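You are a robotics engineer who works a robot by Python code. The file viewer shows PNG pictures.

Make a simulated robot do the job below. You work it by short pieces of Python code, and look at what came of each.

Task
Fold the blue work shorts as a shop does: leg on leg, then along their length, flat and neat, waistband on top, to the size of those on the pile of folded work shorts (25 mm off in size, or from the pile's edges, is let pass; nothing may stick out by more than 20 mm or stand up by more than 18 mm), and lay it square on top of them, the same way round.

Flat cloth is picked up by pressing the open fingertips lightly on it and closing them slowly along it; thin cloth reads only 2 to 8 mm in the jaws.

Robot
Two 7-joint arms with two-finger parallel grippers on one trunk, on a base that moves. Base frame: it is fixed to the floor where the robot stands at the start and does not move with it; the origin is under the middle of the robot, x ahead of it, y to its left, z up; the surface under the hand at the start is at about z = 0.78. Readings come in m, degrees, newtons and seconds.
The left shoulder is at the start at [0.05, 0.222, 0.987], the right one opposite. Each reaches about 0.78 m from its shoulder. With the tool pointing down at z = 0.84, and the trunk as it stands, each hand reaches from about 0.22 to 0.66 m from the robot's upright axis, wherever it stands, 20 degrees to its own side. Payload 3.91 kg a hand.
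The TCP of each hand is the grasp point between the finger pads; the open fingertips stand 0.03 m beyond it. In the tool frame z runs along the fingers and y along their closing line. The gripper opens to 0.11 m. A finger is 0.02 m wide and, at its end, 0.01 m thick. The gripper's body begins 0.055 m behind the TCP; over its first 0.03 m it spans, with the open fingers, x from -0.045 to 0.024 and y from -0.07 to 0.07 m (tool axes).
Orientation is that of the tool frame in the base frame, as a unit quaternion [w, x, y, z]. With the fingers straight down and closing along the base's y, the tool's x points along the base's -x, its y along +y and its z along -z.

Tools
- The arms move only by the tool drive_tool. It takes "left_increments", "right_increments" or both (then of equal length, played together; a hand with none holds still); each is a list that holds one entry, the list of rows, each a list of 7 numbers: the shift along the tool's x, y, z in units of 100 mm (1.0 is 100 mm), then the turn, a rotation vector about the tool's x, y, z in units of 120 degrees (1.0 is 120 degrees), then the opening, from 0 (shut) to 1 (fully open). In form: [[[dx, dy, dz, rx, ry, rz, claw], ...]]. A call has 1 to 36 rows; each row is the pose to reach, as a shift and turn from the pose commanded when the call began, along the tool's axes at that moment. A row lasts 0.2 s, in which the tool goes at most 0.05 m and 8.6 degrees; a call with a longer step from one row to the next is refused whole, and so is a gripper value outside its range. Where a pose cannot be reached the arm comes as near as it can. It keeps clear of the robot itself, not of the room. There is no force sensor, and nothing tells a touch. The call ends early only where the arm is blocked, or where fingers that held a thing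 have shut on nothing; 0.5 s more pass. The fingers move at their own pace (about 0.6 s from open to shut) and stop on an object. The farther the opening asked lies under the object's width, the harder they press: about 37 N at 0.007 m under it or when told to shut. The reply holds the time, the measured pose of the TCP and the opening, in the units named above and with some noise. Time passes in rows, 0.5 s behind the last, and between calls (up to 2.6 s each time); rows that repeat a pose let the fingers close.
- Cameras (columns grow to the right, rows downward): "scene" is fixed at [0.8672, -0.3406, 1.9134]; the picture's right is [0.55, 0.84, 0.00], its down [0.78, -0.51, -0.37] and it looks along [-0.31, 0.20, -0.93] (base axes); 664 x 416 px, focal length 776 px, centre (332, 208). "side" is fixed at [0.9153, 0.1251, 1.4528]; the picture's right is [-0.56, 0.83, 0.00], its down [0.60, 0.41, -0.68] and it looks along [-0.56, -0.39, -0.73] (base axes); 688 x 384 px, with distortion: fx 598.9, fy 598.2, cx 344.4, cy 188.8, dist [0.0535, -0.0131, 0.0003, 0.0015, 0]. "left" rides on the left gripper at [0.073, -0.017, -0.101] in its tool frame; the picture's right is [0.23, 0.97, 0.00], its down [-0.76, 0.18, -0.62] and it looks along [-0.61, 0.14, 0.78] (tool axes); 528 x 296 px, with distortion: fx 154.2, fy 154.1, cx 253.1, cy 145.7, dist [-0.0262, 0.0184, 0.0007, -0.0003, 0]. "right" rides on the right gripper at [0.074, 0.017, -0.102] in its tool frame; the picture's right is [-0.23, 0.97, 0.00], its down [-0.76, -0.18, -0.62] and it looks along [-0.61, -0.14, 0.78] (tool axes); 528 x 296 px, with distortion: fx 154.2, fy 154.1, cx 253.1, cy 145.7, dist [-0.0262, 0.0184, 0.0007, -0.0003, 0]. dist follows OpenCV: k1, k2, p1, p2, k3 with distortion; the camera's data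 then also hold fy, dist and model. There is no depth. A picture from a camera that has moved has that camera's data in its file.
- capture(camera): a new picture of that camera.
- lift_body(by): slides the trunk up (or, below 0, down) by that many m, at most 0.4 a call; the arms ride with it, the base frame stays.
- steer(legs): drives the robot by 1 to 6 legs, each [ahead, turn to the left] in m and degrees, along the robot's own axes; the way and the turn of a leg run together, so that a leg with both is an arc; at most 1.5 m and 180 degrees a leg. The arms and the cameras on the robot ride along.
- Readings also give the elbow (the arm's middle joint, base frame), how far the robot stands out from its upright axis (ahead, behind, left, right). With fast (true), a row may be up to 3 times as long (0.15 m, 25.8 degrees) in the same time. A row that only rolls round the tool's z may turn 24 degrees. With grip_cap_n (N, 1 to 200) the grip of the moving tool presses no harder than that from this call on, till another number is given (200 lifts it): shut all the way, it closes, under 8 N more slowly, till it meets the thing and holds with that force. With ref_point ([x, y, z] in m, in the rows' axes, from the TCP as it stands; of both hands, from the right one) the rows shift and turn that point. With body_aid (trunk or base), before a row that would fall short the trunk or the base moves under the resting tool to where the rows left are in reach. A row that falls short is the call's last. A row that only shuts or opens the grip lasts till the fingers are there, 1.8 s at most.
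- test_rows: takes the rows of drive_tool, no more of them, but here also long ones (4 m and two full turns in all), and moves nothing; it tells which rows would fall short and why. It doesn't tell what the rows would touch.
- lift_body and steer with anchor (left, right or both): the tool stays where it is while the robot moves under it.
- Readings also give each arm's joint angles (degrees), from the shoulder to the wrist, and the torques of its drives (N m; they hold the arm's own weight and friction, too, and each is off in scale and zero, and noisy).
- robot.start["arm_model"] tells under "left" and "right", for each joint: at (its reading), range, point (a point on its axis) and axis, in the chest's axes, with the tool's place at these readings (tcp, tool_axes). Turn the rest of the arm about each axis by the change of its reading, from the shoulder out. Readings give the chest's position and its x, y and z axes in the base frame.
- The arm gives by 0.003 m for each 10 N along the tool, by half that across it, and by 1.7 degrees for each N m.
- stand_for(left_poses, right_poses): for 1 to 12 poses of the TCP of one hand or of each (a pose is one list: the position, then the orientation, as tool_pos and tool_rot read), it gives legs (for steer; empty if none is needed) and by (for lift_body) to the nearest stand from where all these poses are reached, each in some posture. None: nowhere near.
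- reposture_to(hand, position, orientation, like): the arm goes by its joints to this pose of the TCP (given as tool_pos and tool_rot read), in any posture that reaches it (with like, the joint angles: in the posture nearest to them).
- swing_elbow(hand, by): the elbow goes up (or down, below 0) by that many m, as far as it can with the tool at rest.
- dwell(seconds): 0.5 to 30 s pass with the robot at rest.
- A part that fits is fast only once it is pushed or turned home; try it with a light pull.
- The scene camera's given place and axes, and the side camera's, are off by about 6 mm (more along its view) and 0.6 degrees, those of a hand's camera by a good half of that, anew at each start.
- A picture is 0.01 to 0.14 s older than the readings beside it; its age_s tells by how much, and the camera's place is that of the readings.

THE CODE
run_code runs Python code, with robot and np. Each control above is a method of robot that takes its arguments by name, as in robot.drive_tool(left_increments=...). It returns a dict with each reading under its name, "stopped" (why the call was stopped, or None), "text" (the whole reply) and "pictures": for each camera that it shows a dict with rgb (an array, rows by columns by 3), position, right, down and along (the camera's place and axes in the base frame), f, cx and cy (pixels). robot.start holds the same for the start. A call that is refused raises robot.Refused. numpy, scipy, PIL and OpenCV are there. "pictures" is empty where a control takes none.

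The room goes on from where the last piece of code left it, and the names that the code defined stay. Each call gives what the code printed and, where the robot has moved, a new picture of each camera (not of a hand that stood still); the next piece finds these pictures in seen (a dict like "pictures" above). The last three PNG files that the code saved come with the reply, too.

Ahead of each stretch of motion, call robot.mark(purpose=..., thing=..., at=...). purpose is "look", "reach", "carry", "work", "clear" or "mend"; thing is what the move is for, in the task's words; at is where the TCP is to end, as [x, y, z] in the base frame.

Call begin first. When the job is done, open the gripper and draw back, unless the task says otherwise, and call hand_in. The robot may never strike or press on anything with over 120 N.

Request:
begin()

```text
The code runs in /workdir/runs/start0.
clock: 0.0
left_tool_pos: [0.4308, 0.012, 1.023]
left_tool_rot: [0.0, -0.001, 1.0, 0.0]
left_grip_width: 0.11
left_joint angles: [128.1, 10.5, -101.3, 74.7, -53.1, 96.8, -117.4]
left_joint torques: [11.26, 1.3, 6.43, -3.58, -0.17, -0.2, 0.05]
left_elbow: [0.286, 0.257, 1.167]
right_tool_pos: [0.4107, -0.324, 1.0219]
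right_tool_rot: [0.0, 0.0, 1.0, 0.0]
right_grip_width: 0.11
right_joint angles: [148.0, 53.4, -127.3, 91.6, -58.4, 101.9, -149.4]
right_joint torques: [8.17, -5.07, 4.97, -2.73, 0.05, 0.02, -0.02]
right_elbow: [0.161, -0.452, 1.142]
trunk travel left (down, up): [-0.229, 0.253]
robot x, y, heading: [-0.0006, -0.0034, -0.2]
stands out: [0.48, 0.29, 0.32, 0.52]
chest position: [-0.0, -0.0, 0.9874]
chest axes: [[1.0, 0.0, 0.0], [0.0, 1.0, 0.0], [0.0, 0.0, 1.0]]
at 0 s; pictures: scene, right, left, side
```

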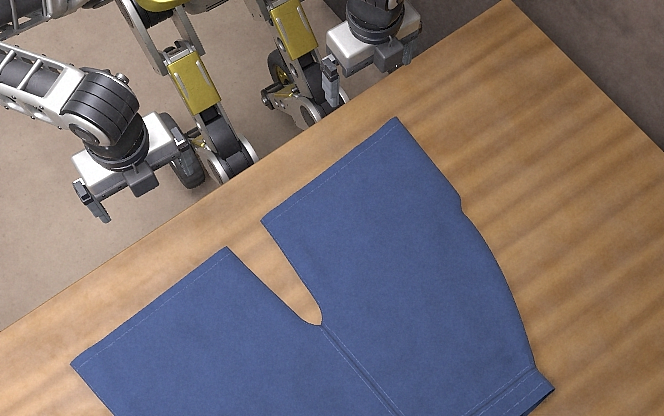

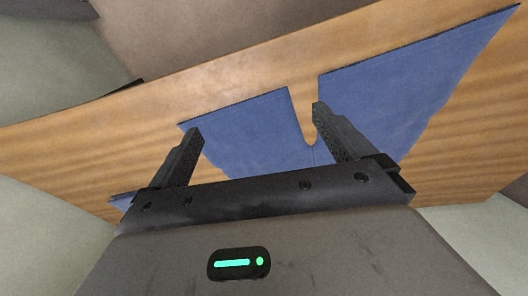

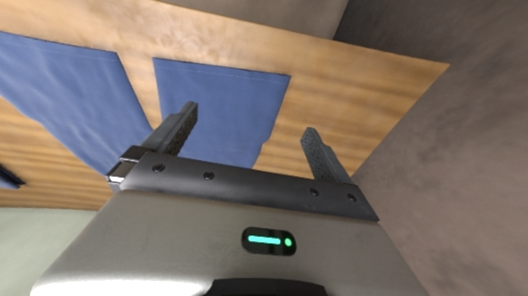

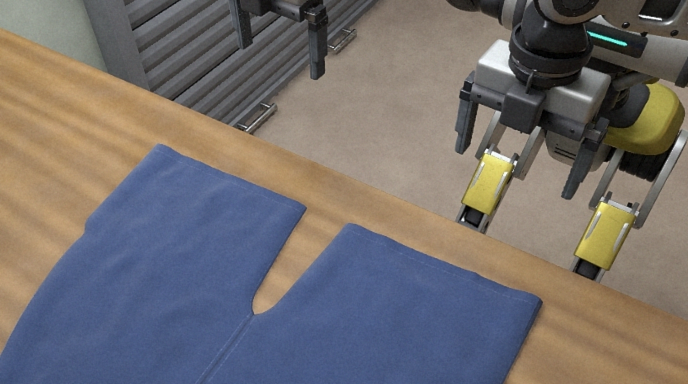

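```python
import numpy as np, cv2, json
from PIL import Image
S=robot.start
print(S.keys())
for k,p in S['pictures'].items():
    print(k,{a:(b if a!='rgb' else b.shape) for a,b in p.items()})
print(S['arm_model'])
for k,p in S['pictures'].items():
    im=Image.fromarray(p['rgb']); s=2 if k in('scene','side') else 3
    im.resize((im.width*s,im.height*s),Image.LANCZOS).save(f'{k}_0.png')
import os; print(os.getcwd(), os.listdir('.'))
```

```text
dict_keys(['stopped', 'text', 'clock', 'left_tool_pos', 'left_tool_rot', 'left_grip_width', 'left_joint angles', 'left_joint torques', 'left_elbow', 'right_tool_pos', 'right_tool_rot', 'right_grip_width', 'right_joint angles', 'right_joint torques', 'right_elbow', 'trunk travel left (down, up)', 'robot x, y, heading', 'stands out', 'chest position', 'chest axes', 'pictures', 'arm_model'])
scene {'position': array([ 0.8672, -0.3406,  1.9134]), 'right': array([0.5482, 0.8363, 0.    ]), 'down': array([ 0.777 , -0.5093, -0.3699]), 'along': array([-0.3094,  0.2028, -0.9291]), 'f': 776.3, 'cx': 332.0, 'cy': 208.0, 'age_s': 0.111, 'rgb': (416, 664, 3)}
right {'position': array([ 0.3368, -0.3071,  1.1238]), 'right': array([0.2274, 0.9738, 0.0012]), 'down': array([ 0.7613, -0.1786,  0.6234]), 'along': array([ 0.6072, -0.1409, -0.782 ]), 'f': 154.2, 'cx': 253.1, 'cy': 145.7, 'fy': 154.1, 'dist': array([-0.0262,  0.0184,  0.0007, -0.0003,  0.    ]), 'model': 'radial', 'age_s': 0.13, 'rgb': (296, 528, 3)}
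left {'position': array([ 0.3584, -0.0057,  1.1236]), 'right': array([-0.2282,  0.9736,  0.    ]), 'down': array([0.7612, 0.1784, 0.6236]), 'along': array([ 0.6071,  0.1423, -0.7817]), 'f': 154.2, 'cx': 253.1, 'cy': 145.7, 'fy': 154.1, 'dist': array([-0.0262,  0.0184,  0.0007, -0.0003,  0.    ]), 'model': 'radial', 'age_s': 0.133, 'rgb': (296, 528, 3)}
side {'position': array([0.9153, 0.1251, 1.4528]), 'right': array([-0.5645,  0.8255,  0.    ]), 'down': array([ 0.6027,  0.4121, -0.6833]), 'along': array([-0.564 , -0.3857, -0.7301]), 'f': 598.9, 'cx': 344.4, 'cy': 188.8, 'fy': 598.2, 'dist': array([ 0.0535, -0.0131,  0.0003,  0.0015,  0.    ]), 'model': 'radial', 'age_s': 0.116, 'rgb': (384, 688, 3)}
{'left': {'at': [128.09, 10.53, -101.32, 74.66, -53.06, 96.76, -117.36], 'range': [[-66.0, 170.0], [-23.0, 147.0], [-147.0, 147.0], [2.0, 144.0], [-164.0, 164.0], [-115.0, 115.0], [-172.0, 172.0]], 'point': [[0.05, 0.1578, 0.0], [0.05, 0.2222, 0.0], [0.1191, 0.2386, 0.0541], [0.2855, 0.2573, 0.1796], [0.3412, 0.1847, 0.2024], [0.4308, 0.0121, 0.2255], [0.4308, 0.0121, 0.1705]], 'axis': [[0.0, -1.0, 0.0], [-0.6169, 0.0, 0.7871], [-0.7738, -0.1828, -0.6065], [0.5766, 0.1929, -0.7939], [-0.4574, 0.8814, -0.118], [0.8876, 0.4606, -0.0004], [0.0001, 0.0005, 1.0]], 'slides': [False, False, False, False, False, False, False], 'tcp': [0.4308, 0.012, 0.0355], 'tool_axes': [[-1.0, -0.0012, 0.0001], [-0.0012, 1.0, -0.0005], [-0.0001, -0.0005, -1.0]]}, 'right': {'at': [147.99, 53.35, -127.29, 91.63, -58.43, 101.86, -149.45], 'range': [[-66.0, 170.0], [-23.0, 147.0], [-147.0, 147.0], [2.0, 144.0], [-164.0, 164.0], [-115.0, 115.0], [-172.0, 172.0]], 'point': [[0.05, -0.1578, 0.0], [0.05, -0.2222, 0.0], [0.0783, -0.2939, 0.0452], [0.1612, -0.4515, 0.155], [0.2457, -0.4214, 0.1842], [0.4107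, -0.324, 0.2245], [0.4107, -0.324, 0.1695]], 'axis': [[0.0, -1.0, 0.0], [0.8479, 0.0, -0.5301], [0.3164, -0.8023, 0.5061], [-0.4168, 0.3616, 0.8339], [0.8428, 0.4975, 0.2055], [-0.5084, 0.8611, 0.0002], [-0.0001, 0.0002, -1.0]], 'slides': [False, False, False, False, False, False, False], 'tcp': [0.4107, -0.324, 0.0345], 'tool_axes': [[-1.0, -0.0001, 0.0001], [-0.0001, 1.0, 0.0002], [-0.0001, 0.0002, -1.0]]}}
/workdir/runs/start0 ['now.json', '.link', 'side_0.png', '.new', 'right_0.png', '.mark', 'scene_0.png', 'left_0.png', '.shown', 'printed.txt', 'pics']
at 0 s; pictures: right_0.png, left_0.png, side_0.png
```

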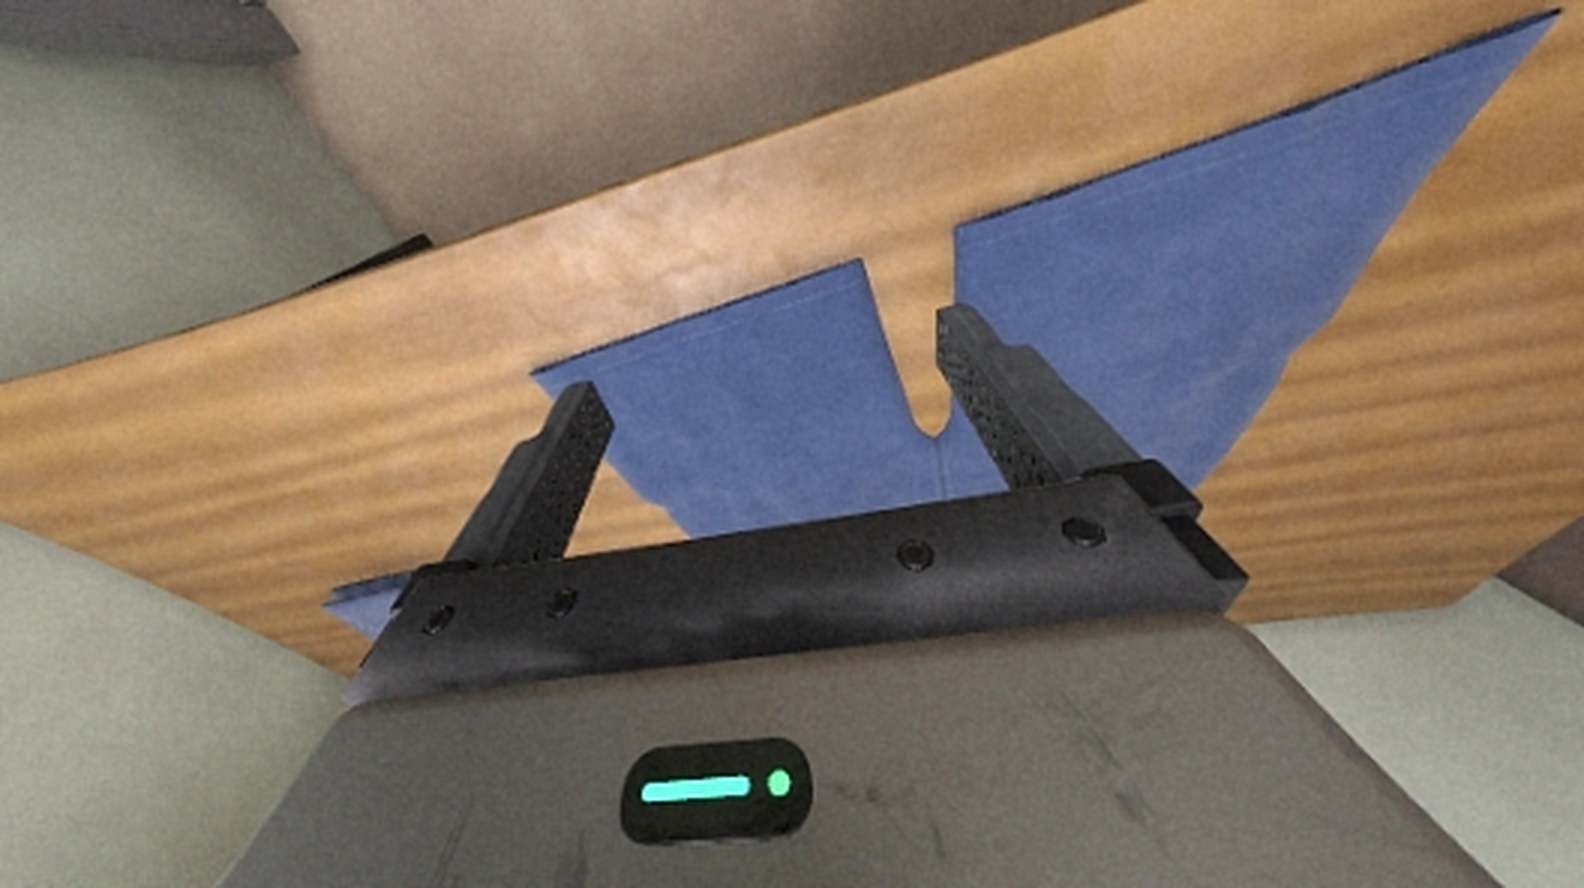

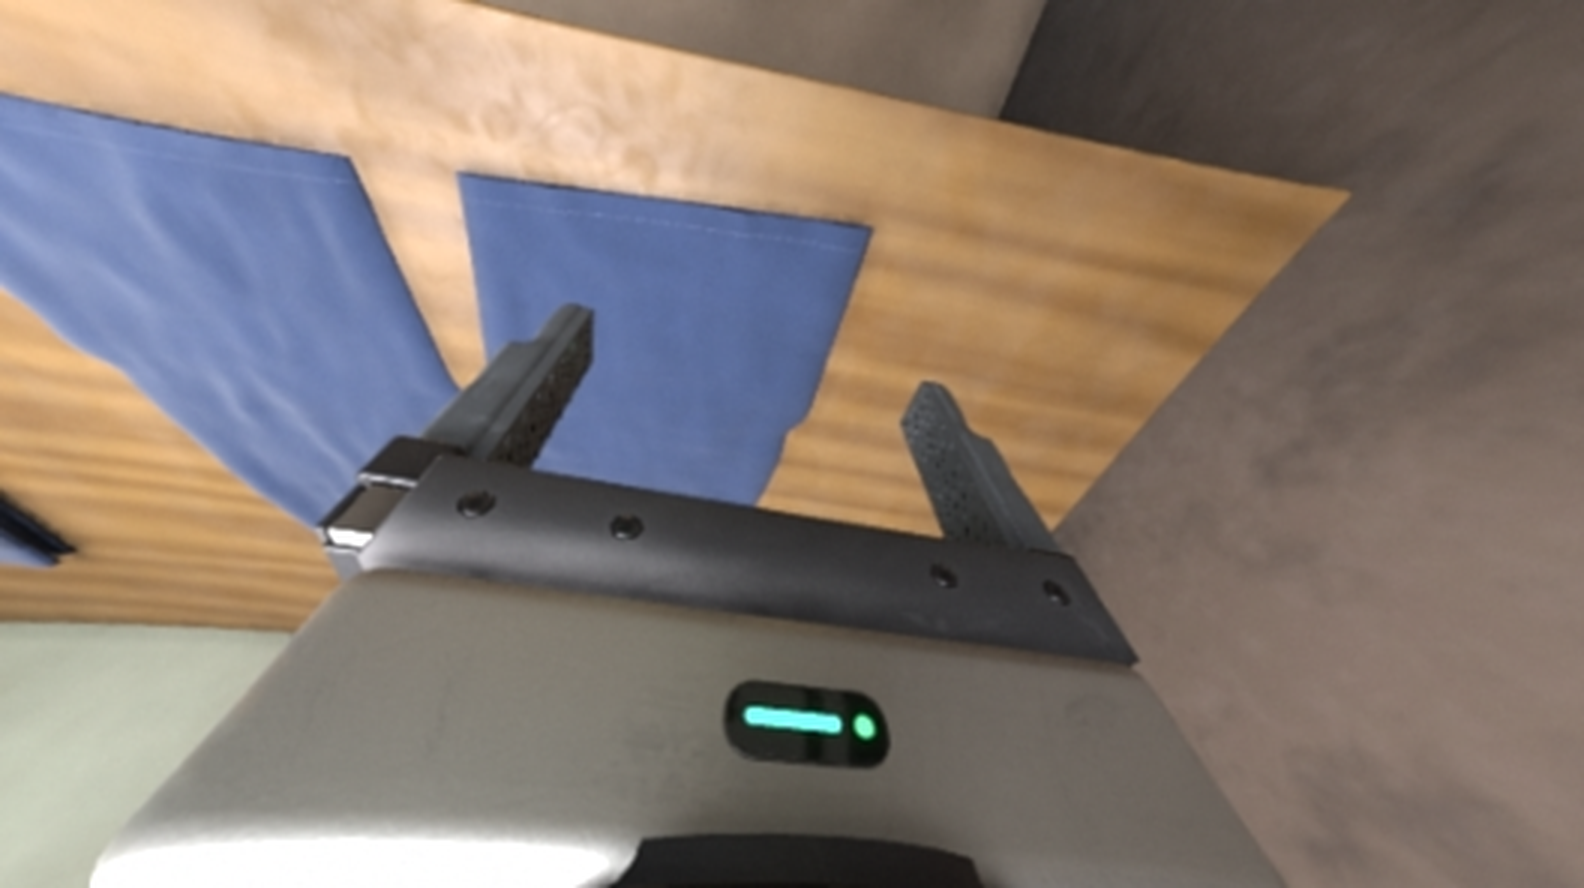

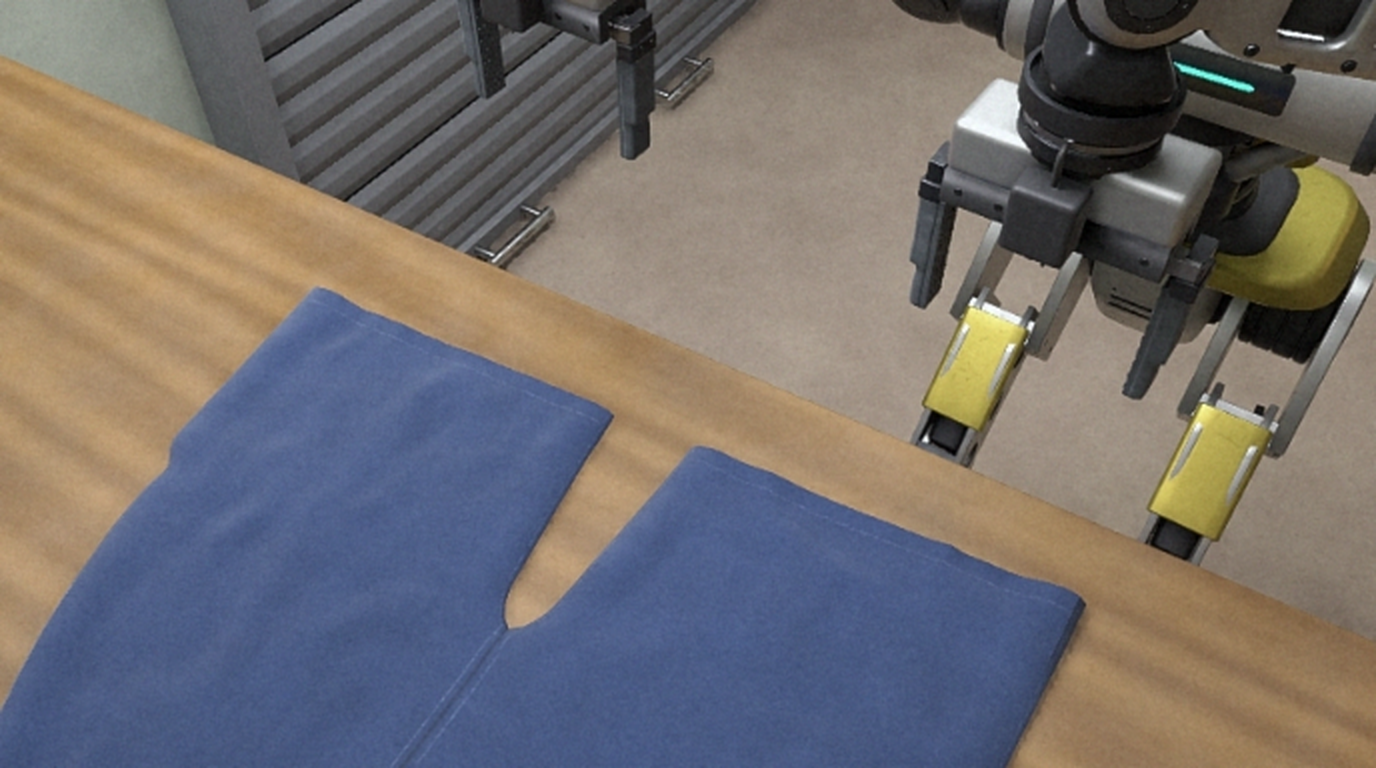

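```python
def project(p,P):
    P=np.asarray(P,float); d=P-p['position']
    x=d@p['right']; y=d@p['down']; z=d@p['along']
    zz=np.where(z>1e-3,z,1e-3)
    x=x/zz; y=y/zz
    if 'dist' in p:
        k1,k2,p1,p2,k3=p['dist']; r2=x*x+y*y
        rad=1+k1*r2+k2*r2**2+k3*r2**3
        x,y=x*rad+2*p1*x*y+p2*(r2+2*x*x), y*rad+p1*(r2+2*y*y)+2*p2*x*y
        bad=(r2>(6 if p['f']<300 else 0.8))|(z<1e-3)
    else: bad=z<1e-3
    u=p['f']*x+p['cx']; v=p.get('fy',p['f'])*y+p['cy']
    return np.stack([np.where(bad,-1e4,u),np.where(bad,-1e4,v)],-1)
def ray(p,u,v):
    x=(u-p['cx'])/p['f']; y=(v-p['cy'])/p.get('fy',p['f'])
    if 'dist' in p:
        k1,k2,p1,p2,k3=p['dist']; x0,y0=x,y
        for _ in range(60):
            r2=x*x+y*y; rad=1+k1*r2+k2*r2**2+k3*r2**3
            x=0.5*x+0.5*(x0-2*p1*x*y-p2*(r2+2*x*x))/rad; y=0.5*y+0.5*(y0-p1*(r2+2*y*y)-2*p2*x*y)/rad
    d=x*p['right']+y*p['down']+p['along']; return d/np.linalg.norm(d)
def bp(p,u,v,z=0.78):
    d=ray(p,u,v); t=(z-p['position'][2])/d[2]; return p['position']+t*d
def tri(obs):
    A=np.zeros((3,3)); b=np.zeros(3)
    for p,u,v in obs:
        d=ray(p,u,v); M=np.eye(3)-np.outer(d,d); A+=M; b+=M@p['position']
    X=np.linalg.solve(A,b)
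    return X,[np.round(project(p,X)-[u,v],1) for p,u,v in obs]
def ortho(p,xr=(0.25,1.25),yr=(-1.2,0.5),z=0.78,res=0.0015,grid=0.1):
    xs=np.arange(xr[1],xr[0],-res); ys=np.arange(yr[1],yr[0],-res)
    X,Y=np.meshgrid(xs,ys,indexing='ij')
    uv=project(p,np.stack([X,Y,np.full_like(X,z)],-1)).astype(np.float32)
    im=cv2.remap(np.ascontiguousarray(p['rgb']),uv[...,0],uv[...,1],cv2.INTER_CUBIC)
    if grid:
        ov=im.copy()
        for gx in np.arange(np.ceil(xr[0]/grid)*grid,xr[1],grid):
            r=int(round((xr[1]-gx)/res)); cv2.line(ov,(0,r),(im.shape[1],r),(255,255,255),1); cv2.putText(im,f'{gx:.2f}',(2,r-2),0,0.4,(255,255,0),1);cv2.putText(ov,f'{gx:.2f}',(2,r-2),0,0.4,(255,255,0),1)
        for gy in np.arange(np.ceil(yr[0]/grid)*grid,yr[1],grid):
            c=int(round((yr[1]-gy)/res)); cv2.line(ov,(c,0),(c,im.shape[0]),(255,255,255),1); cv2.putText(im,f'{gy:.2f}',(c+2,12),0,0.4,(255,255,0),1);cv2.putText(ov,f'{gy:.2f}',(c+2,12),0,0.4,(255,255,0),1)
        im=cv2.addWeighted(im,0.75,ov,0.25,0)
    return im
def save(im,n): Image.fromarray(im).save(n)
P0=S['pictures']
save(np.vstack([ortho(P0['scene']),ortho(P0['side'])]),'o1.png')
save(np.vstack([ortho(P0['left']),ortho(P0['right'])]),'o2.png')
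im=Image.fromarray(P0['scene']['rgb']); im.resize((im.width*2,im.height*2),Image.LANCZOS).save('scene_0.png')
```

```text
at 0 s; pictures: o1.png, o2.png, scene_0.png
```

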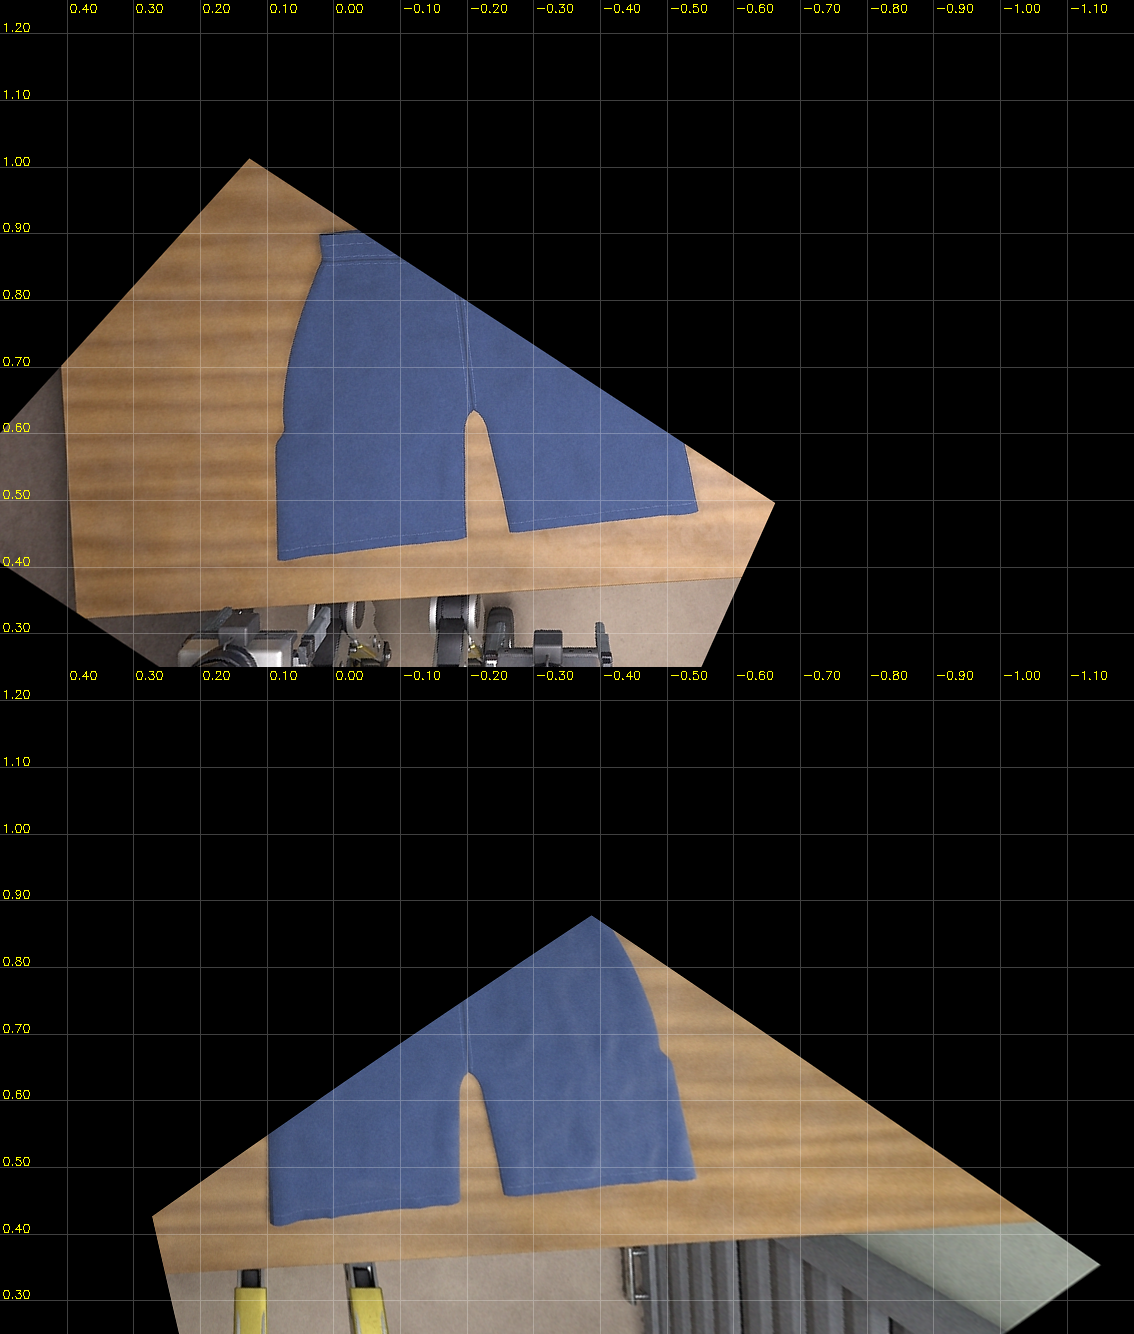

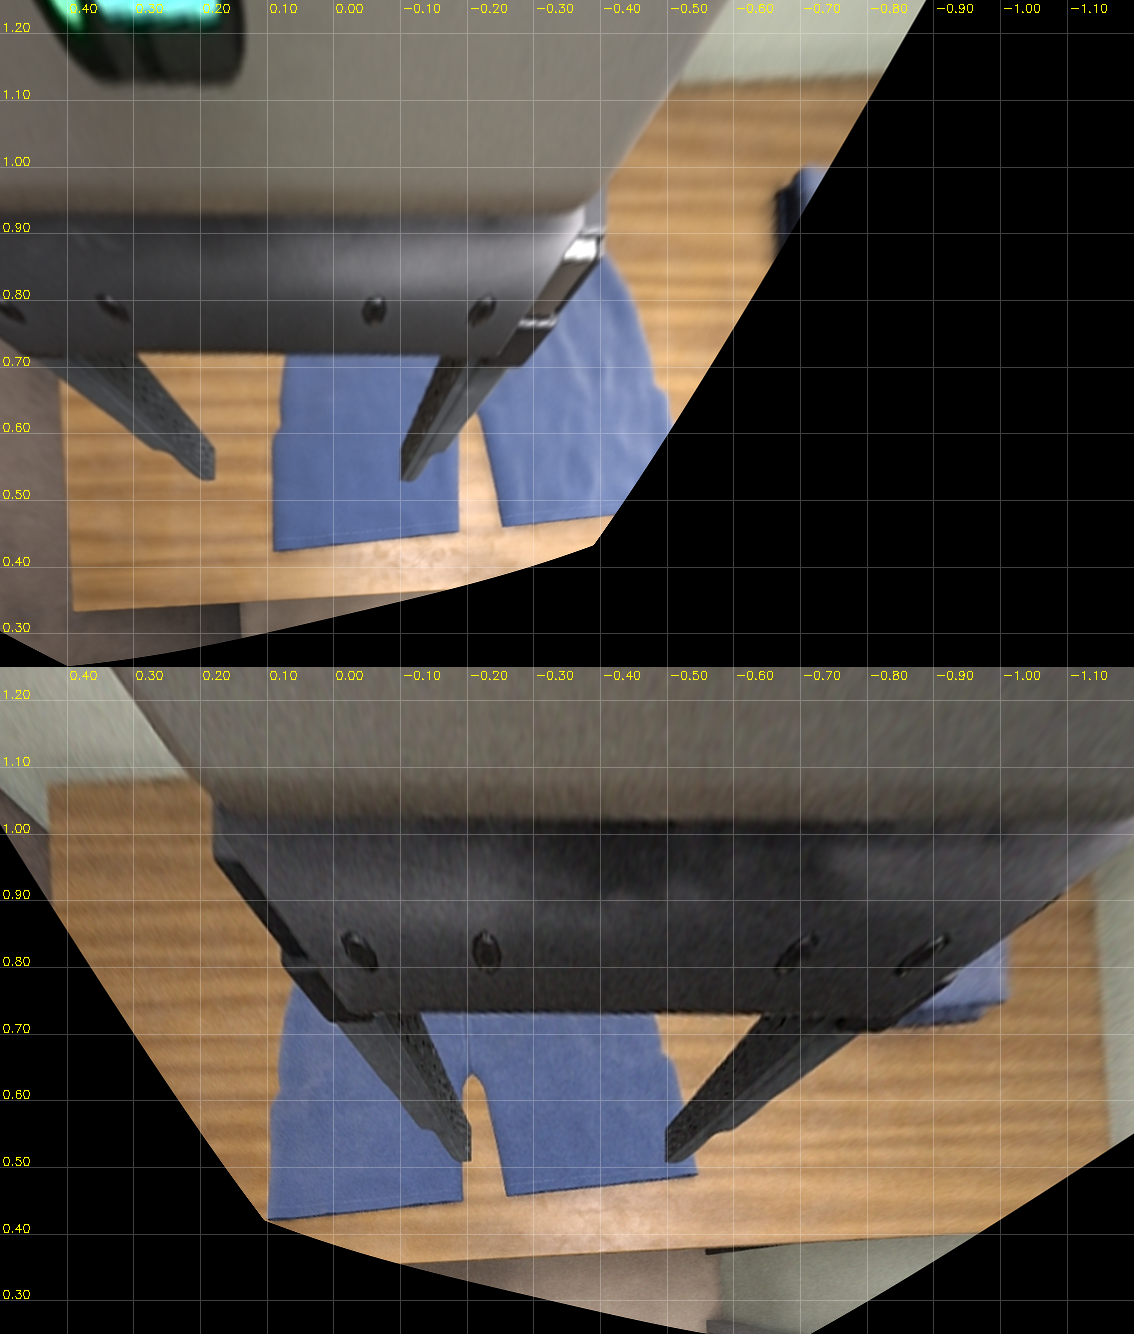

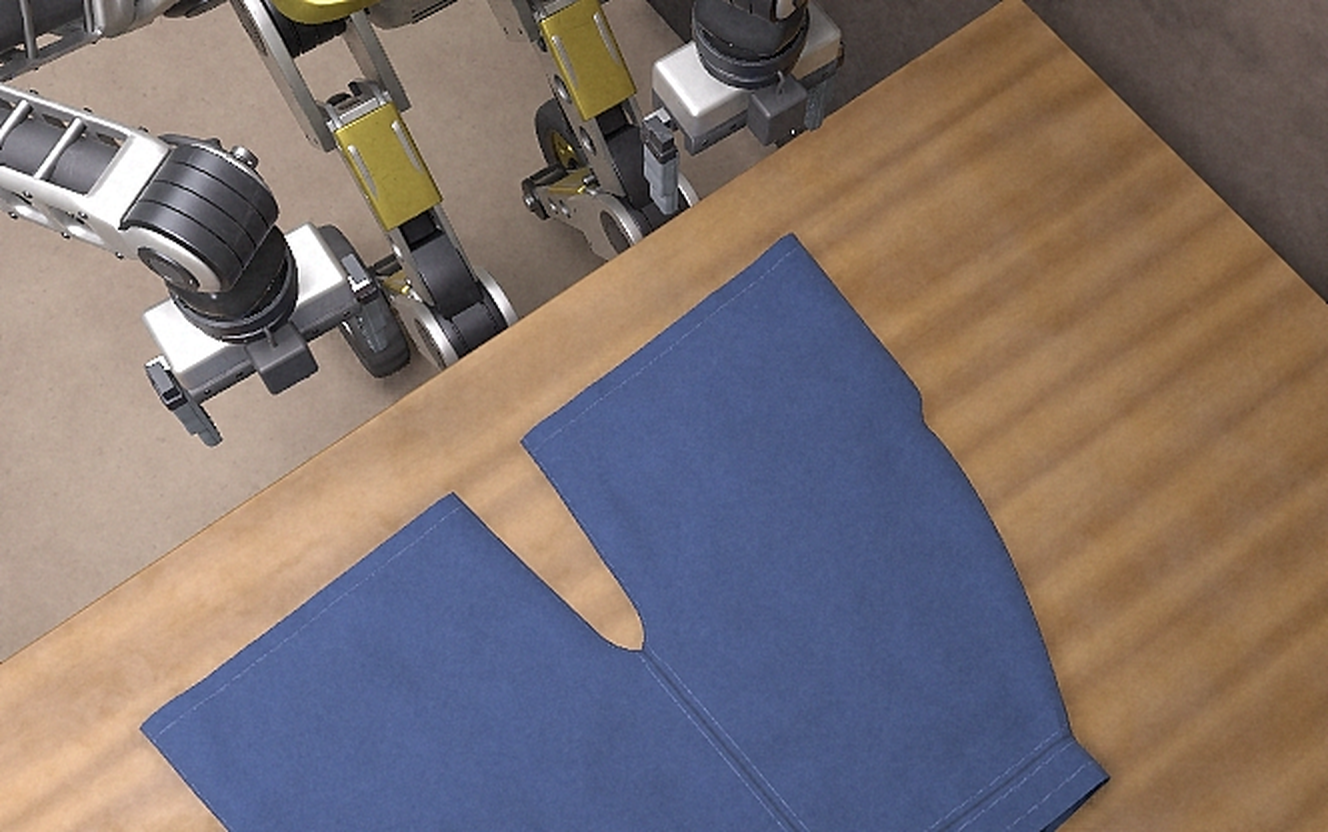

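```python
sc,sd,cl,cr=P0['scene'],P0['side'],P0['left'],P0['right']
pts={'hemL_out':[(sc,791/2,233/2),(sd,1085/2,602/2),(cl,873/3,229/3),(cr,1559/3,13/3)],
'hemL_in':[(sc,521/2,441/2),(sd,697/2,447/2),(cl,458/3,173/3),(cr,956/3,228/3)],
'hemR_in':[(sc,454/2,492/2),(sd,613/2,413/2),(cl,348/3,158/3),(cr,861/3,260/3)],
'hemR_out':[(sc,140/2,727/2),(sd,317/2,287/2),(cr,530/3,375/3)],
'crotch':[(sc,640/2,651/2),(sd,512/2,629/2),(cr,934/3,437/3)],
'tablecorner':[(sc,1013/2,-6/2),(cl,1351/3,192/3)]}
for k,o in pts.items():
    X,r=tri([(p,u-0.4,v-0.4) for p,u,v in o]); print(k,X.round(4),r)
# robot legs
for k,o in {'Rshin_low_out':[(sc,387/2,230/2),(sd,922/2,407/2)],'Rshin_low_in':[(sc,441/2,200/2),(sd,980/2,431/2)],'Rshin_top':[(sc,333/2,130/2),(sd,968/2,305/2)],'Lshin_low':[(sc,583/2,120/2),(sd,1148/2,510/2)]}.items():
    X,r=tri(o); print(k,X.round(3),r)
q=[0,0,1,0]
for x in (0.7,0.8,0.85,0.9,0.95,1.0):
    try:
        r=robot.stand_for(right_poses=[[x,-0.222,0.83]+q]); print(x,r['text'] if 'text' in r else r)
    except Exception as e: print(x,e)
```

```text
hemL_out [0.4192 0.0879 0.7881] [array([5.8, 0.2]), array([-4.5, -3.6]), array([ 0.3, -1.8]), array([-0.2, -1.2])]
hemL_in [ 0.4496 -0.1916  0.7788] [array([5.2, 0.2]), array([-2.7, -0.6]), array([-2.5, -2.9]), array([ 0.2, -1. ])]
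hemR_in [ 0.4575 -0.2591  0.7793] [array([3.9, 1.1]), array([-0.9, -0. ]), array([-3.6, -3. ]), array([ 0.2, -0.5])]
hemR_out [ 0.4862 -0.5427  0.784 ] [array([ 2. , -0.2]), array([-1.8, -1. ]), array([-0.2, -0.9])]
crotch [ 0.6386 -0.207   0.7765] [array([3.3, 0.5]), array([-2.2, -3. ]), array([-0.1, -1.2])]
tablecorner [0.3333 0.3696 0.7987] [array([-0.2,  1.2]), array([ 1.9, -0.5])]
Rshin_low_out [ 0.057 -0.155  0.48 ] [array([0. , 0.1]), array([ 0.1, -0.1])]
Rshin_low_in [ 0.057 -0.089  0.482] [array([ 0.1, -0.6]), array([-0.5,  0.3])]
Rshin_top [-0.022 -0.156  0.57 ] [array([ 0. , -0.2]), array([-0.2,  0.1])]
Lshin_low [0.049 0.091 0.472] [array([ 0.1, -0.8]), array([-0.8,  0.4])]
0.7 legs: [[0.0, -18.4], [0.2372, 0.0], [0.0, 18.4]]
by: 0.0
0.8 legs: [[0.225, 0.0], [0.0, 15.0]]
by: -0.1
0.85 legs: [[0.0, -45.0], [0.2121, 0.0], [0.0, 105.0]]
by: 0.0
0.9 legs: [[0.0, -53.1], [0.375, 0.0], [0.0, 143.1]]
by: -0.1
0.95 legs: [[0.0, -53.1], [0.375, 0.0], [0.0, 143.1]]
by: -0.1
1.0 legs: None
by: None
at 0 s; pictures: scene, side
```

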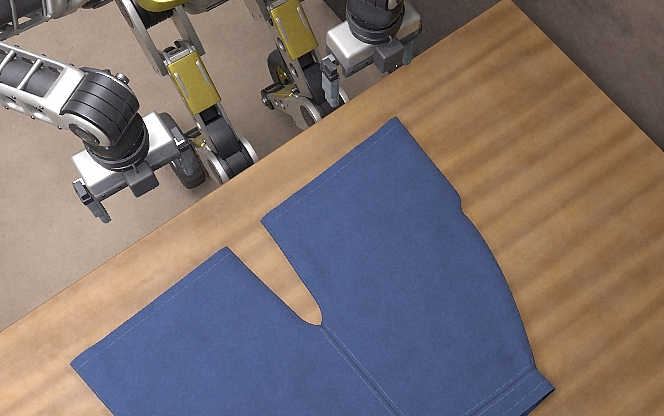

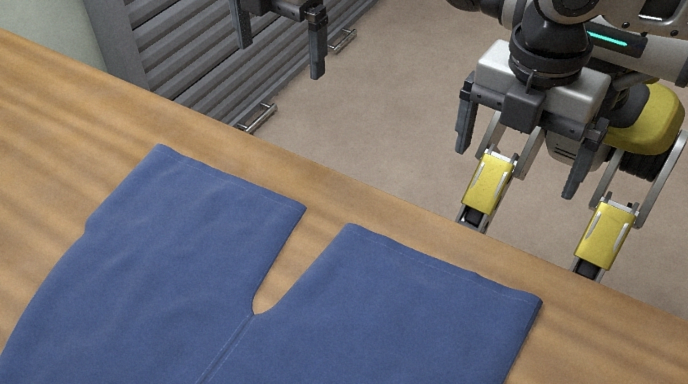

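```python
from scipy.spatial.transform import Rotation as Rot, Slerp
from scipy.optimize import least_squares
AM=S['arm_model']
def q2R(q): return Rot.from_quat([q[1],q[2],q[3],q[0]]).as_matrix()
def R2q(R):
    q=Rot.from_matrix(R).as_quat(); return [float(q[3]),float(q[0]),float(q[1]),float(q[2])]
def rv(v): return cv2.Rodrigues(np.asarray(v,float))[0]
def Rz(a): return rv([0,0,np.radians(a)])
def Ry(a): return rv([0,np.radians(a),0])
def Rx(a): return rv([np.radians(a),0,0])
RD=np.diag([-1.,1,-1])
for h in AM:
    m=AM[h]
    m['P']=np.array(m['point']); m['A']=np.array(m['axis']); m['A']/=np.linalg.norm(m['A'],axis=1)[:,None]
    m['q0']=np.array(m['at']); m['rg']=np.array(m['range']); m['T']=np.array(m['tcp']); m['R0']=Rot.from_matrix(np.array(m['tool_axes']).T).as_matrix()
def fk(h,q,full=False):
    m=AM[h]; R=np.eye(3); t=np.zeros(3); pts=[]; ax=[]
    for i in range(7):
        pts.append(R@m['P'][i]+t); ax.append(R@m['A'][i])
        Ri=rv(m['A'][i]*np.radians(q[i]-m['q0'][i]))
        t=t+R@(m['P'][i]-Ri@m['P'][i]); R=R@Ri
    p=R@m['T']+t; Rt=R@m['R0']
    return (p,Rt,np.array(pts),np.array(ax)) if full else (p,Rt)
def ik(h,p,R,q0,it=60):
    m=AM[h]; q=np.array(q0,float); lo=m['rg'][:,0]+2; hi=m['rg'][:,1]-2
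    for k in range(it):
        pp,RR,pts,ax=fk(h,q,True)
        e=np.r_[p-pp,0.2*cv2.Rodrigues(R@RR.T)[0].ravel()]
        if np.linalg.norm(e)<2e-4: break
        J=np.vstack([np.cross(ax,pp-pts).T,0.2*ax.T])
        w=np.ones(7)
        for _ in range(3):
            Jw=J*w; dq=np.degrees(w*(Jw.T@np.linalg.solve(Jw@Jw.T+2e-4*np.eye(6),e)))
            bad=((q<=lo+1e-6)&(dq<0))|((q>=hi-1e-6)&(dq>0))
            if not bad.any(): break
            w[bad]=0
        s=min(1,15/max(1e-9,np.abs(dq).max())); q=np.clip(q+s*dq,lo,hi)
    return q,np.linalg.norm(e)
for h in AM:
    print(h,fk(h,np.zeros(7),True))
r=robot.test_rows(right_increments=[[[-1.5,-2.5,-0.5,0,0,0,1],[-4,-2.5,-0.5,0,0,0,1]]]); print(r['text'] if 'text' in r else r); print(r.keys())
```

```text
left (array([ 0.0501277 ,  0.22223287, -0.77556841]), array([[-9.99999992e-01, -1.13955365e-04,  5.15527905e-05],
       [-1.13963834e-04,  9.99999980e-01, -1.64287790e-04],
       [-5.15340680e-05, -1.64293664e-04, -9.99999985e-01]]), array([[ 0.05      ,  0.1578    ,  0.        ],
       [ 0.05      ,  0.2222    ,  0.        ],
       [ 0.04995127,  0.22228585, -0.08927805],
       [ 0.07003266,  0.22236473, -0.29757023],
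       [ 0.0500428 ,  0.2223506 , -0.38973039],
       [ 0.05008262,  0.22231413, -0.5855684 ],
       [ 0.05010732,  0.22228755, -0.64056839]]), array([[ 0.00000000e+00, -1.00000000e+00,  0.00000000e+00],
       [ 9.99999999e-01,  0.00000000e+00, -3.41797490e-05],
       [ 1.52508520e-05, -4.82390678e-05,  9.99999999e-01],
       [ 7.07822157e-05, -9.99999997e-01,  1.69105139e-05],
       [-1.57960266e-04,  5.14800263e-05,  9.99999986e-01],
       [ 6.66281848e-05, -9.99999994e-01,  8.32906949e-05],
       [-5.12527838e-05,  1.64227824e-04,  9.99999985e-01]]))
right (array([ 0.04984793, -0.22227302, -0.77559258]), array([[-9.99999993e-01, -1.02439670e-04, -5.72278022e-05],
       [-1.02436845e-04,  9.99999994e-01, -4.93692009e-05],
       [ 5.72328592e-05, -4.93633383e-05, -9.99999997e-01]]), array([[ 0.05      , -0.1578    ,  0.        ],
       [ 0.05      , -0.2222    ,  0.        ],
       [ 0.04995984, -0.22221425, -0.08935781],
       [ 0.06991411, -0.2222344 , -0.29760775],
       [ 0.04991384, -0.22225055, -0.38979717],
       [ 0.04984445, -0.22224891, -0.58559258],
       [ 0.04984216, -0.22223936, -0.64059258]]), array([[ 0.00000000e+00, -1.00000000e+00,  0.00000000e+00],
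       [-9.99999998e-01,  0.00000000e+00,  5.72256102e-05],
       [-4.91750944e-05, -5.13164890e-05, -9.99999997e-01],
       [ 7.77830581e-05, -9.99999997e-01,  1.71764157e-06],
       [-1.51290489e-05,  1.48718923e-05, -1.00000000e+00],
       [ 1.40771659e-04, -9.99999990e-01,  2.62957281e-05],
       [-5.72178028e-05, -4.93641999e-05, -9.99999997e-01]]))
right hand would fall short: row 1, 2 (row 1: joint 6, 7 at its end (1 is at the shoulder); short by 0.173 m and 0.0 degrees; no clear posture reaches the last pose from here; it does with the base 0.45 m ahead and 0.0 to the left; with body_aid the robot looks for a place from which the rows are in reach)
dict_keys(['stopped', 'text', 'right hand would fall short', 'pictures'])
at 0 s; pictures: scene, side
```

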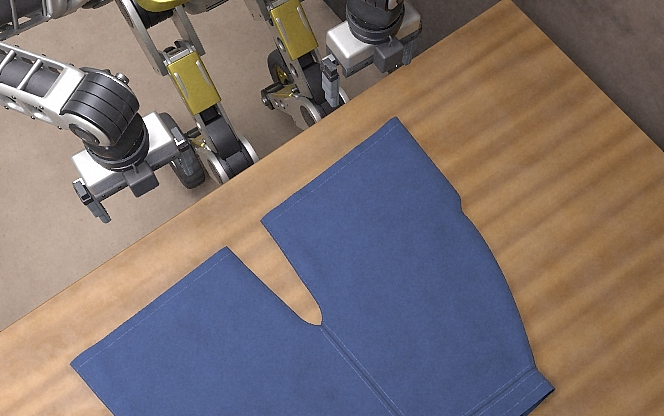

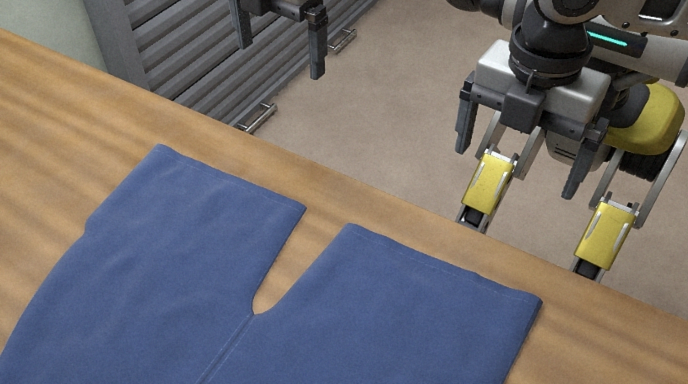

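```python
import time
print('left wall floor', bp(cl,1045/3,5/3,0),bp(cl,1000/3,115/3,0))
print('right wall floor', bp(sd,470/2,255/2,0),bp(sd,760/2,5/2,0), bp(cr,300/3,55/3,0),bp(cr,395/3,235/3,0))
print('table edge',[bp(sc,u/2,v/2).round(3) for u,v in [(0,661),(500,335),(1003,0)]],[bp(sd,u/2,v/2).round(3) for u,v in [(0,57),(700,352),(1376,637)]])
O=np.array([0.452,-0.2265,0.78]); ang=6.13
U=Rz(ang)@[1,0,0]; W=Rz(ang)@[0,1,0]; Z=np.array([0,0,1.])
def sh(u,w,z=0): return O+u*U+w*W+z*Z
def segd(p1,q1,p2,q2):
    d1=q1-p1;d2=q2-p2;r=p1-p2;a=d1@d1+1e-12;e=d2@d2+1e-12;f=d2@r;c=d1@r;b=d1@d2;den=a*e-b*b
    s=min(1,max(0,(b*f-c*e)/den)) if den>1e-12 else 0
    t=(b*s+f)/e
    if t<0: t=0;s=min(1,max(0,-c/a))
    elif t>1: t=1;s=min(1,max(0,(b-c)/a))
    return np.linalg.norm(p1+s*d1-p2-t*d2)
def caps(h,q):
    p,R,pts,ax=fk(h,q,True); z=R[:,2];y=R[:,1];x=R[:,0]
    return [(pts[1],pts[3],0.055),(pts[3],pts[5],0.048),(pts[5],p-0.09*z,0.045),(p-0.075*z-0.045*y,p-0.075*z+0.045*y,0.04),(p-0.1*z+0.06*x,p-0.1*z,0.025)]
def elbow_sols(h,Wp,n=13):
    s=np.array([0.05,0.2222*(1 if h=='left' else -1),0]); d=Wp-s; D=np.linalg.norm(d); a,b=0.2982,0.2887
    if D>0.578: return None
    e=d/D; l=(a*a-b*b+D*D)/(2*D); r=np.sqrt(max(0,a*a-l*l))
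    up=Z-e*(e@Z); up/=np.linalg.norm(up); sd_=np.cross(up,e)*(1 if h=='left' else -1)
    return s,[s+l*e+r*(np.cos(t)*up+np.sin(t)*sd_) for t in np.radians(np.linspace(0,180,n))]
def toolR(yaw,tilt,roll=0): # yaw of heading, tilt fingers forward, roll fingers to the left
    return Rz(yaw)@Rx(roll)@Ry(-tilt)@RD
def clear(base,dz,poses):
    Rb=Rz(base[2]); t=np.array([base[0],base[1],0.9874+dz]); C={}
    for h,(tip,R) in poses.items():
        tip=Rb.T@(tip-t); R=Rb.T@R; z=R[:,2]; y=R[:,1]; Wp=tip-0.22*z
        es=elbow_sols(h,Wp,4)
        if es is None: return -1
        s,E=es
        C[h]=[[(s,e,0.055),(e,Wp,0.048),(Wp,tip-0.12*z,0.045),(tip-0.105*z-0.045*y,tip-0.105*z+0.045*y,0.04)] for e in E if e[2]+t[2]>0.86]
    tr=(np.array([0,0,-0.3]),np.array([0,0,0.1]),0.12)
    best=-1
    for a in C['left']:
        ca=min(segd(p,q,tr[0],tr[1])-r-tr[2] for p,q,r in a)
        for b in C['right']:
            cb=min(segd(p,q,tr[0],tr[1])-r-tr[2] for p,q,r in b)
            c=min(ca,cb)
            if c>best: best=max(best,min(c,min(segd(p,q,p2,q2)-r-r2 for p,q,r in a for p2,q2,r2 in b)))
    return best
t0=time.time(); res=[]
for far,near,sg in (('left','right',1),('right','left',-1)):
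  for bx in (0.16,0.22):
   for by in np.arange(-0.5,0.06,0.07):
    for th in (-30,-15,0,15,30):
     for dz in (0.1,0.22):
        cs=[]
        for side in (sg,-sg):
            b=-1
            for ft in (35,55):
                for ny,nt in ((0,0),(0,35),(45*side,35),(45*side,55)):
                    b=max(b,clear((bx,by,th),dz,{far:(sh(0.455,0.185*side),toolR(ang,ft)),near:(sh(0.025,0.30*side),toolR(ang+ny,nt))}))
            cs.append(b)
            if b<-0.05: break
        res.append((min(cs),far,bx,round(by,2),th,dz,np.round(cs,3)))
res.sort(key=lambda r:-r[0])
for r in res[:20]: print(r)
print(time.time()-t0)
```

```text
left wall floor [0.15260444 0.47008393 0.        ] [0.31295782 0.48084997 0.        ]
right wall floor [-0.23491264 -1.14783125  0.        ] [-1.28208433 -1.17726783  0.        ] [ 0.12587048 -1.134681    0.        ] [ 0.43252752 -1.19451983  0.        ]
table edge [array([ 0.384, -0.611,  0.78 ]), array([ 0.359, -0.165,  0.78 ]), array([0.324, 0.372, 0.78 ])] [array([ 0.422, -1.051,  0.78 ]), array([ 0.368, -0.239,  0.78 ]), array([0.336, 0.253, 0.78 ])]
(np.float64(0.0016112110100219013), 'left', 0.22, np.float64(-0.15), -30, 0.1, array([0.002, 0.053]))
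(np.float64(-0.0018960520998283908), 'left', 0.16, np.float64(-0.22), -30, 0.1, array([-0.002,  0.053]))
(np.float64(-0.014964496003047584), 'left', 0.22, np.float64(-0.29), -15, 0.1, array([-0.015,  0.053]))
(np.float64(-0.017512290924273727), 'left', 0.22, np.float64(-0.22), -30, 0.1, array([-0.018,  0.053]))
(np.float64(-0.01796901282100738), 'right', 0.16, np.float64(-0.22), 30, 0.1, array([-0.018,  0.053]))
(np.float64(-0.018567987685329232), 'right', 0.22, np.float64(-0.22), 30, 0.1, array([-0.019,  0.053]))
(np.float64(-0.0316637556663277), 'left', 0.22, np.float64(-0.36), 0, 0.1, array([-0.032,  0.053]))
(np.float64(-0.036525704168356043), 'right', 0.22, np.float64(-0.15), 15, 0.1, array([-0.037,  0.053]))
(np.float64(-0.043479950195088296), 'left', 0.16, np.float64(-0.29), -30, 0.1, array([-0.043,  0.053]))
(np.float64(-0.04492240812142481), 'left', 0.22, np.float64(-0.29), -30, 0.1, array([-0.045,  0.053]))
(np.float64(-0.05009870375964348), 'left', 0.16, np.float64(-0.29), -15, 0.22, array([-0.05]))
(np.float64(-0.050205973589119046), 'right', 0.22, np.float64(-0.22), 30, 0.22, array([-0.05]))
(np.float64(-0.06686825782130104), 'right', 0.16, np.float64(-0.22), 30, 0.22, array([-0.067]))
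(np.float64(-0.07631227355149739), 'right', 0.22, np.float64(-0.15), 30, 0.1, array([-0.076]))
(np.float64(-0.07717605614203812), 'left', 0.22, np.float64(-0.36), -15, 0.1, array([-0.077]))
(np.float64(-0.08779790540311125), 'left', 0.22, np.float64(-0.29), -30, 0.22, array([-0.088]))
(np.float64(-0.11887710509226715), 'left', 0.22, np.float64(-0.36), -30, 0.1, array([-0.119]))
(-1, 'left', 0.16, np.float64(-0.5), -30, 0.1, array([-1]))
(-1, 'left', 0.16, np.float64(-0.5), -30, 0.22, array([-1]))
(-1, 'left', 0.16, np.float64(-0.5), -15, 0.1, array([-1]))
1.2524213790893555
at 0 s; pictures: none, as the robot has not moved
```

```python
def legs_end(legs,b=(0,0,0)):
    x,y,t=b
    for d,a in legs:
        if abs(a)<1e-6: x+=d*np.cos(np.radians(t)); y+=d*np.sin(np.radians(t))
        else:
            r=d/np.radians(a); x+=r*(np.sin(np.radians(t+a))-np.sin(np.radians(t))); y-=r*(np.cos(np.radians(t+a))-np.cos(np.radians(t)))
        t+=a
    return np.round([x,y,t],3)
def sf(**k):
    r=robot.stand_for(**k); return (None if r['legs'] is None else legs_end(r['legs'])),r['by']
q=[0,0,1,0]
print(sf(right_poses=[[-1.1,-0.222,0.83]+q]))
print(sf(right_poses=[[1.0,-0.222,0.83]+q]))
print(sf(right_poses=[[0.8,-0.3,0.83]+q],left_poses=[[0.8,-0.1,0.83]+q]))
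print(sf(right_poses=[[0.84,-0.3,0.83]+q],left_poses=[[0.84,-0.1,0.83]+q]))
print(sf(right_poses=[[0.88,-0.3,0.83]+q],left_poses=[[0.88,-0.1,0.83]+q]))
print(sf(right_poses=[[0.72,-0.95,0.85]+q],left_poses=[[0.72,-0.68,0.85]+q]))
res=[]
for far,near,sg in (('left','right',1),('right','left',-1)):
  for bx in (0.12,0.17,0.22):
   for by in np.arange(-0.45,0.0,0.05):
    for th in (0,15,30,45,60):
     for dz in (0,0.05,0.1,0.15):
        cs=[];arg=[]
        for side in (sg,-sg):
            b=-1;ba=None
            for ft in (0,30,50):
                for ny,nt in ((0,0),(0,45),(45*side,35),(45*side,55),(90*side,45)):
                    c=clear((bx,by,-th*sg),dz,{far:(sh(0.455,0.185*side),toolR(ang,ft)),near:(sh(0.025,0.30*side),toolR(ang+ny,nt))})
                    if c>b: b=c;ba=(ft,ny,nt)
            cs.append(b);arg.append(ba)
            if b<-0.03: break
        res.append((round(min(cs),3),far,bx,round(by,2),-th*sg,dz,np.round(cs,3),arg))
res.sort(key=lambda r:-r[0])
for r in res[:25]: print(r)
```

```text
(array([-0.675,  0.   ,  0.   ]), 0.0)
(None, None)
(array([ 0.225, -0.15 ,  0.   ]), 0.0)
(None, None)
(None, None)
(array([ 0.3  , -0.675,  0.   ]), -0.1)
(np.float64(0.041), 'left', 0.22, np.float64(-0.15), -30, 0.05, array([0.041, 0.053]), [(0, 90, 45), (50, 0, 0)])
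(np.float64(0.041), 'left', 0.22, np.float64(-0.15), -30, 0.1, array([0.041, 0.053]), [(0, 90, 45), (50, 0, 0)])
(np.float64(0.039), 'right', 0.22, np.float64(-0.3), 30, 0, array([0.039, 0.053]), [(30, -90, 45), (50, 0, 0)])
(np.float64(0.038), 'left', 0.22, np.float64(-0.1), -45, 0.05, array([0.038, 0.053]), [(0, 90, 45), (30, 0, 0)])
(np.float64(0.038), 'left', 0.22, np.float64(-0.1), -45, 0.1, array([0.038, 0.053]), [(0, 90, 45), (30, 0, 0)])
(np.float64(0.037), 'left', 0.22, np.float64(-0.1), -45, 0.15, array([0.037, 0.053]), [(0, 90, 45), (50, 0, 0)])
(np.float64(0.037), 'right', 0.22, np.float64(-0.15), 0, 0, array([0.037, 0.042]), [(50, -90, 45), (50, 0, 0)])
(np.float64(0.035), 'left', 0.22, np.float64(-0.3), 0, 0, array([0.035, 0.049]), [(50, 90, 45), (50, 0, 0)])
(np.float64(0.035), 'left', 0.22, np.float64(-0.15), -30, 0, array([0.035, 0.053]), [(30, 90, 45), (50, 0, 0)])
(np.float64(0.035), 'right', 0.22, np.float64(-0.35), 45, 0.05, array([0.035, 0.053]), [(0, -90, 45), (50, 0, 0)])
(np.float64(0.034), 'left', 0.22, np.float64(-0.05), -45, 0, array([0.034, 0.053]), [(0, 90, 45), (50, 0, 0)])
(np.float64(0.034), 'left', 0.22, np.float64(-0.05), -60, 0.05, array([0.034, 0.053]), [(0, 90, 45), (30, 0, 0)])
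(np.float64(0.034), 'left', 0.22, np.float64(-0.05), -60, 0.1, array([0.034, 0.053]), [(0, 90, 45), (30, 0, 0)])
(np.float64(0.034), 'right', 0.22, np.float64(-0.35), 45, 0, array([0.034, 0.053]), [(30, -90, 45), (50, 0, 0)])
(np.float64(0.034), 'right', 0.22, np.float64(-0.35), 45, 0.1, array([0.034, 0.053]), [(0, -90, 45), (50, 0, 0)])
(np.float64(0.032), 'left', 0.22, np.float64(-0.05), -60, 0.15, array([0.032, 0.053]), [(0, 90, 45), (30, 0, 45)])
(np.float64(0.031), 'left', 0.17, np.float64(-0.1), -45, 0.05, array([0.031, 0.053]), [(0, 90, 45), (50, 0, 0)])
(np.float64(0.03), 'left', 0.17, np.float64(-0.1), -45, 0, array([0.03 , 0.053]), [(0, 90, 45), (50, 0, 0)])
(np.float64(0.029), 'right', 0.22, np.float64(-0.2), 15, 0, array([0.029, 0.053]), [(30, -90, 45), (50, 0, 0)])
(np.float64(0.029), 'right', 0.22, np.float64(-0.2), 15, 0.05, array([0.029, 0.052]), [(30, -90, 45), (50, 0, 0)])
(np.float64(0.028), 'left', 0.22, np.float64(-0.25), -15, 0, array([0.028, 0.053]), [(30, 90, 45), (50, 0, 0)])
(np.float64(0.028), 'left', 0.22, np.float64(-0.25), -15, 0.05, array([0.028, 0.053]), [(0, 90, 45), (50, 0, 0)])
(np.float64(0.028), 'right', 0.22, np.float64(-0.4), 60, 0.05, array([0.028, 0.053]), [(0, -90, 45), (30, 0, 0)])
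(np.float64(0.027), 'left', 0.22, np.float64(-0.25), -15, 0.1, array([0.027, 0.053]), [(0, 90, 45), (50, 0, 0)])
(np.float64(0.027), 'right', 0.22, np.float64(-0.4), 60, 0.1, array([0.027, 0.053]), [(0, -90, 45), (50, 0, 0)])
at 0 s; pictures: scene, side
```

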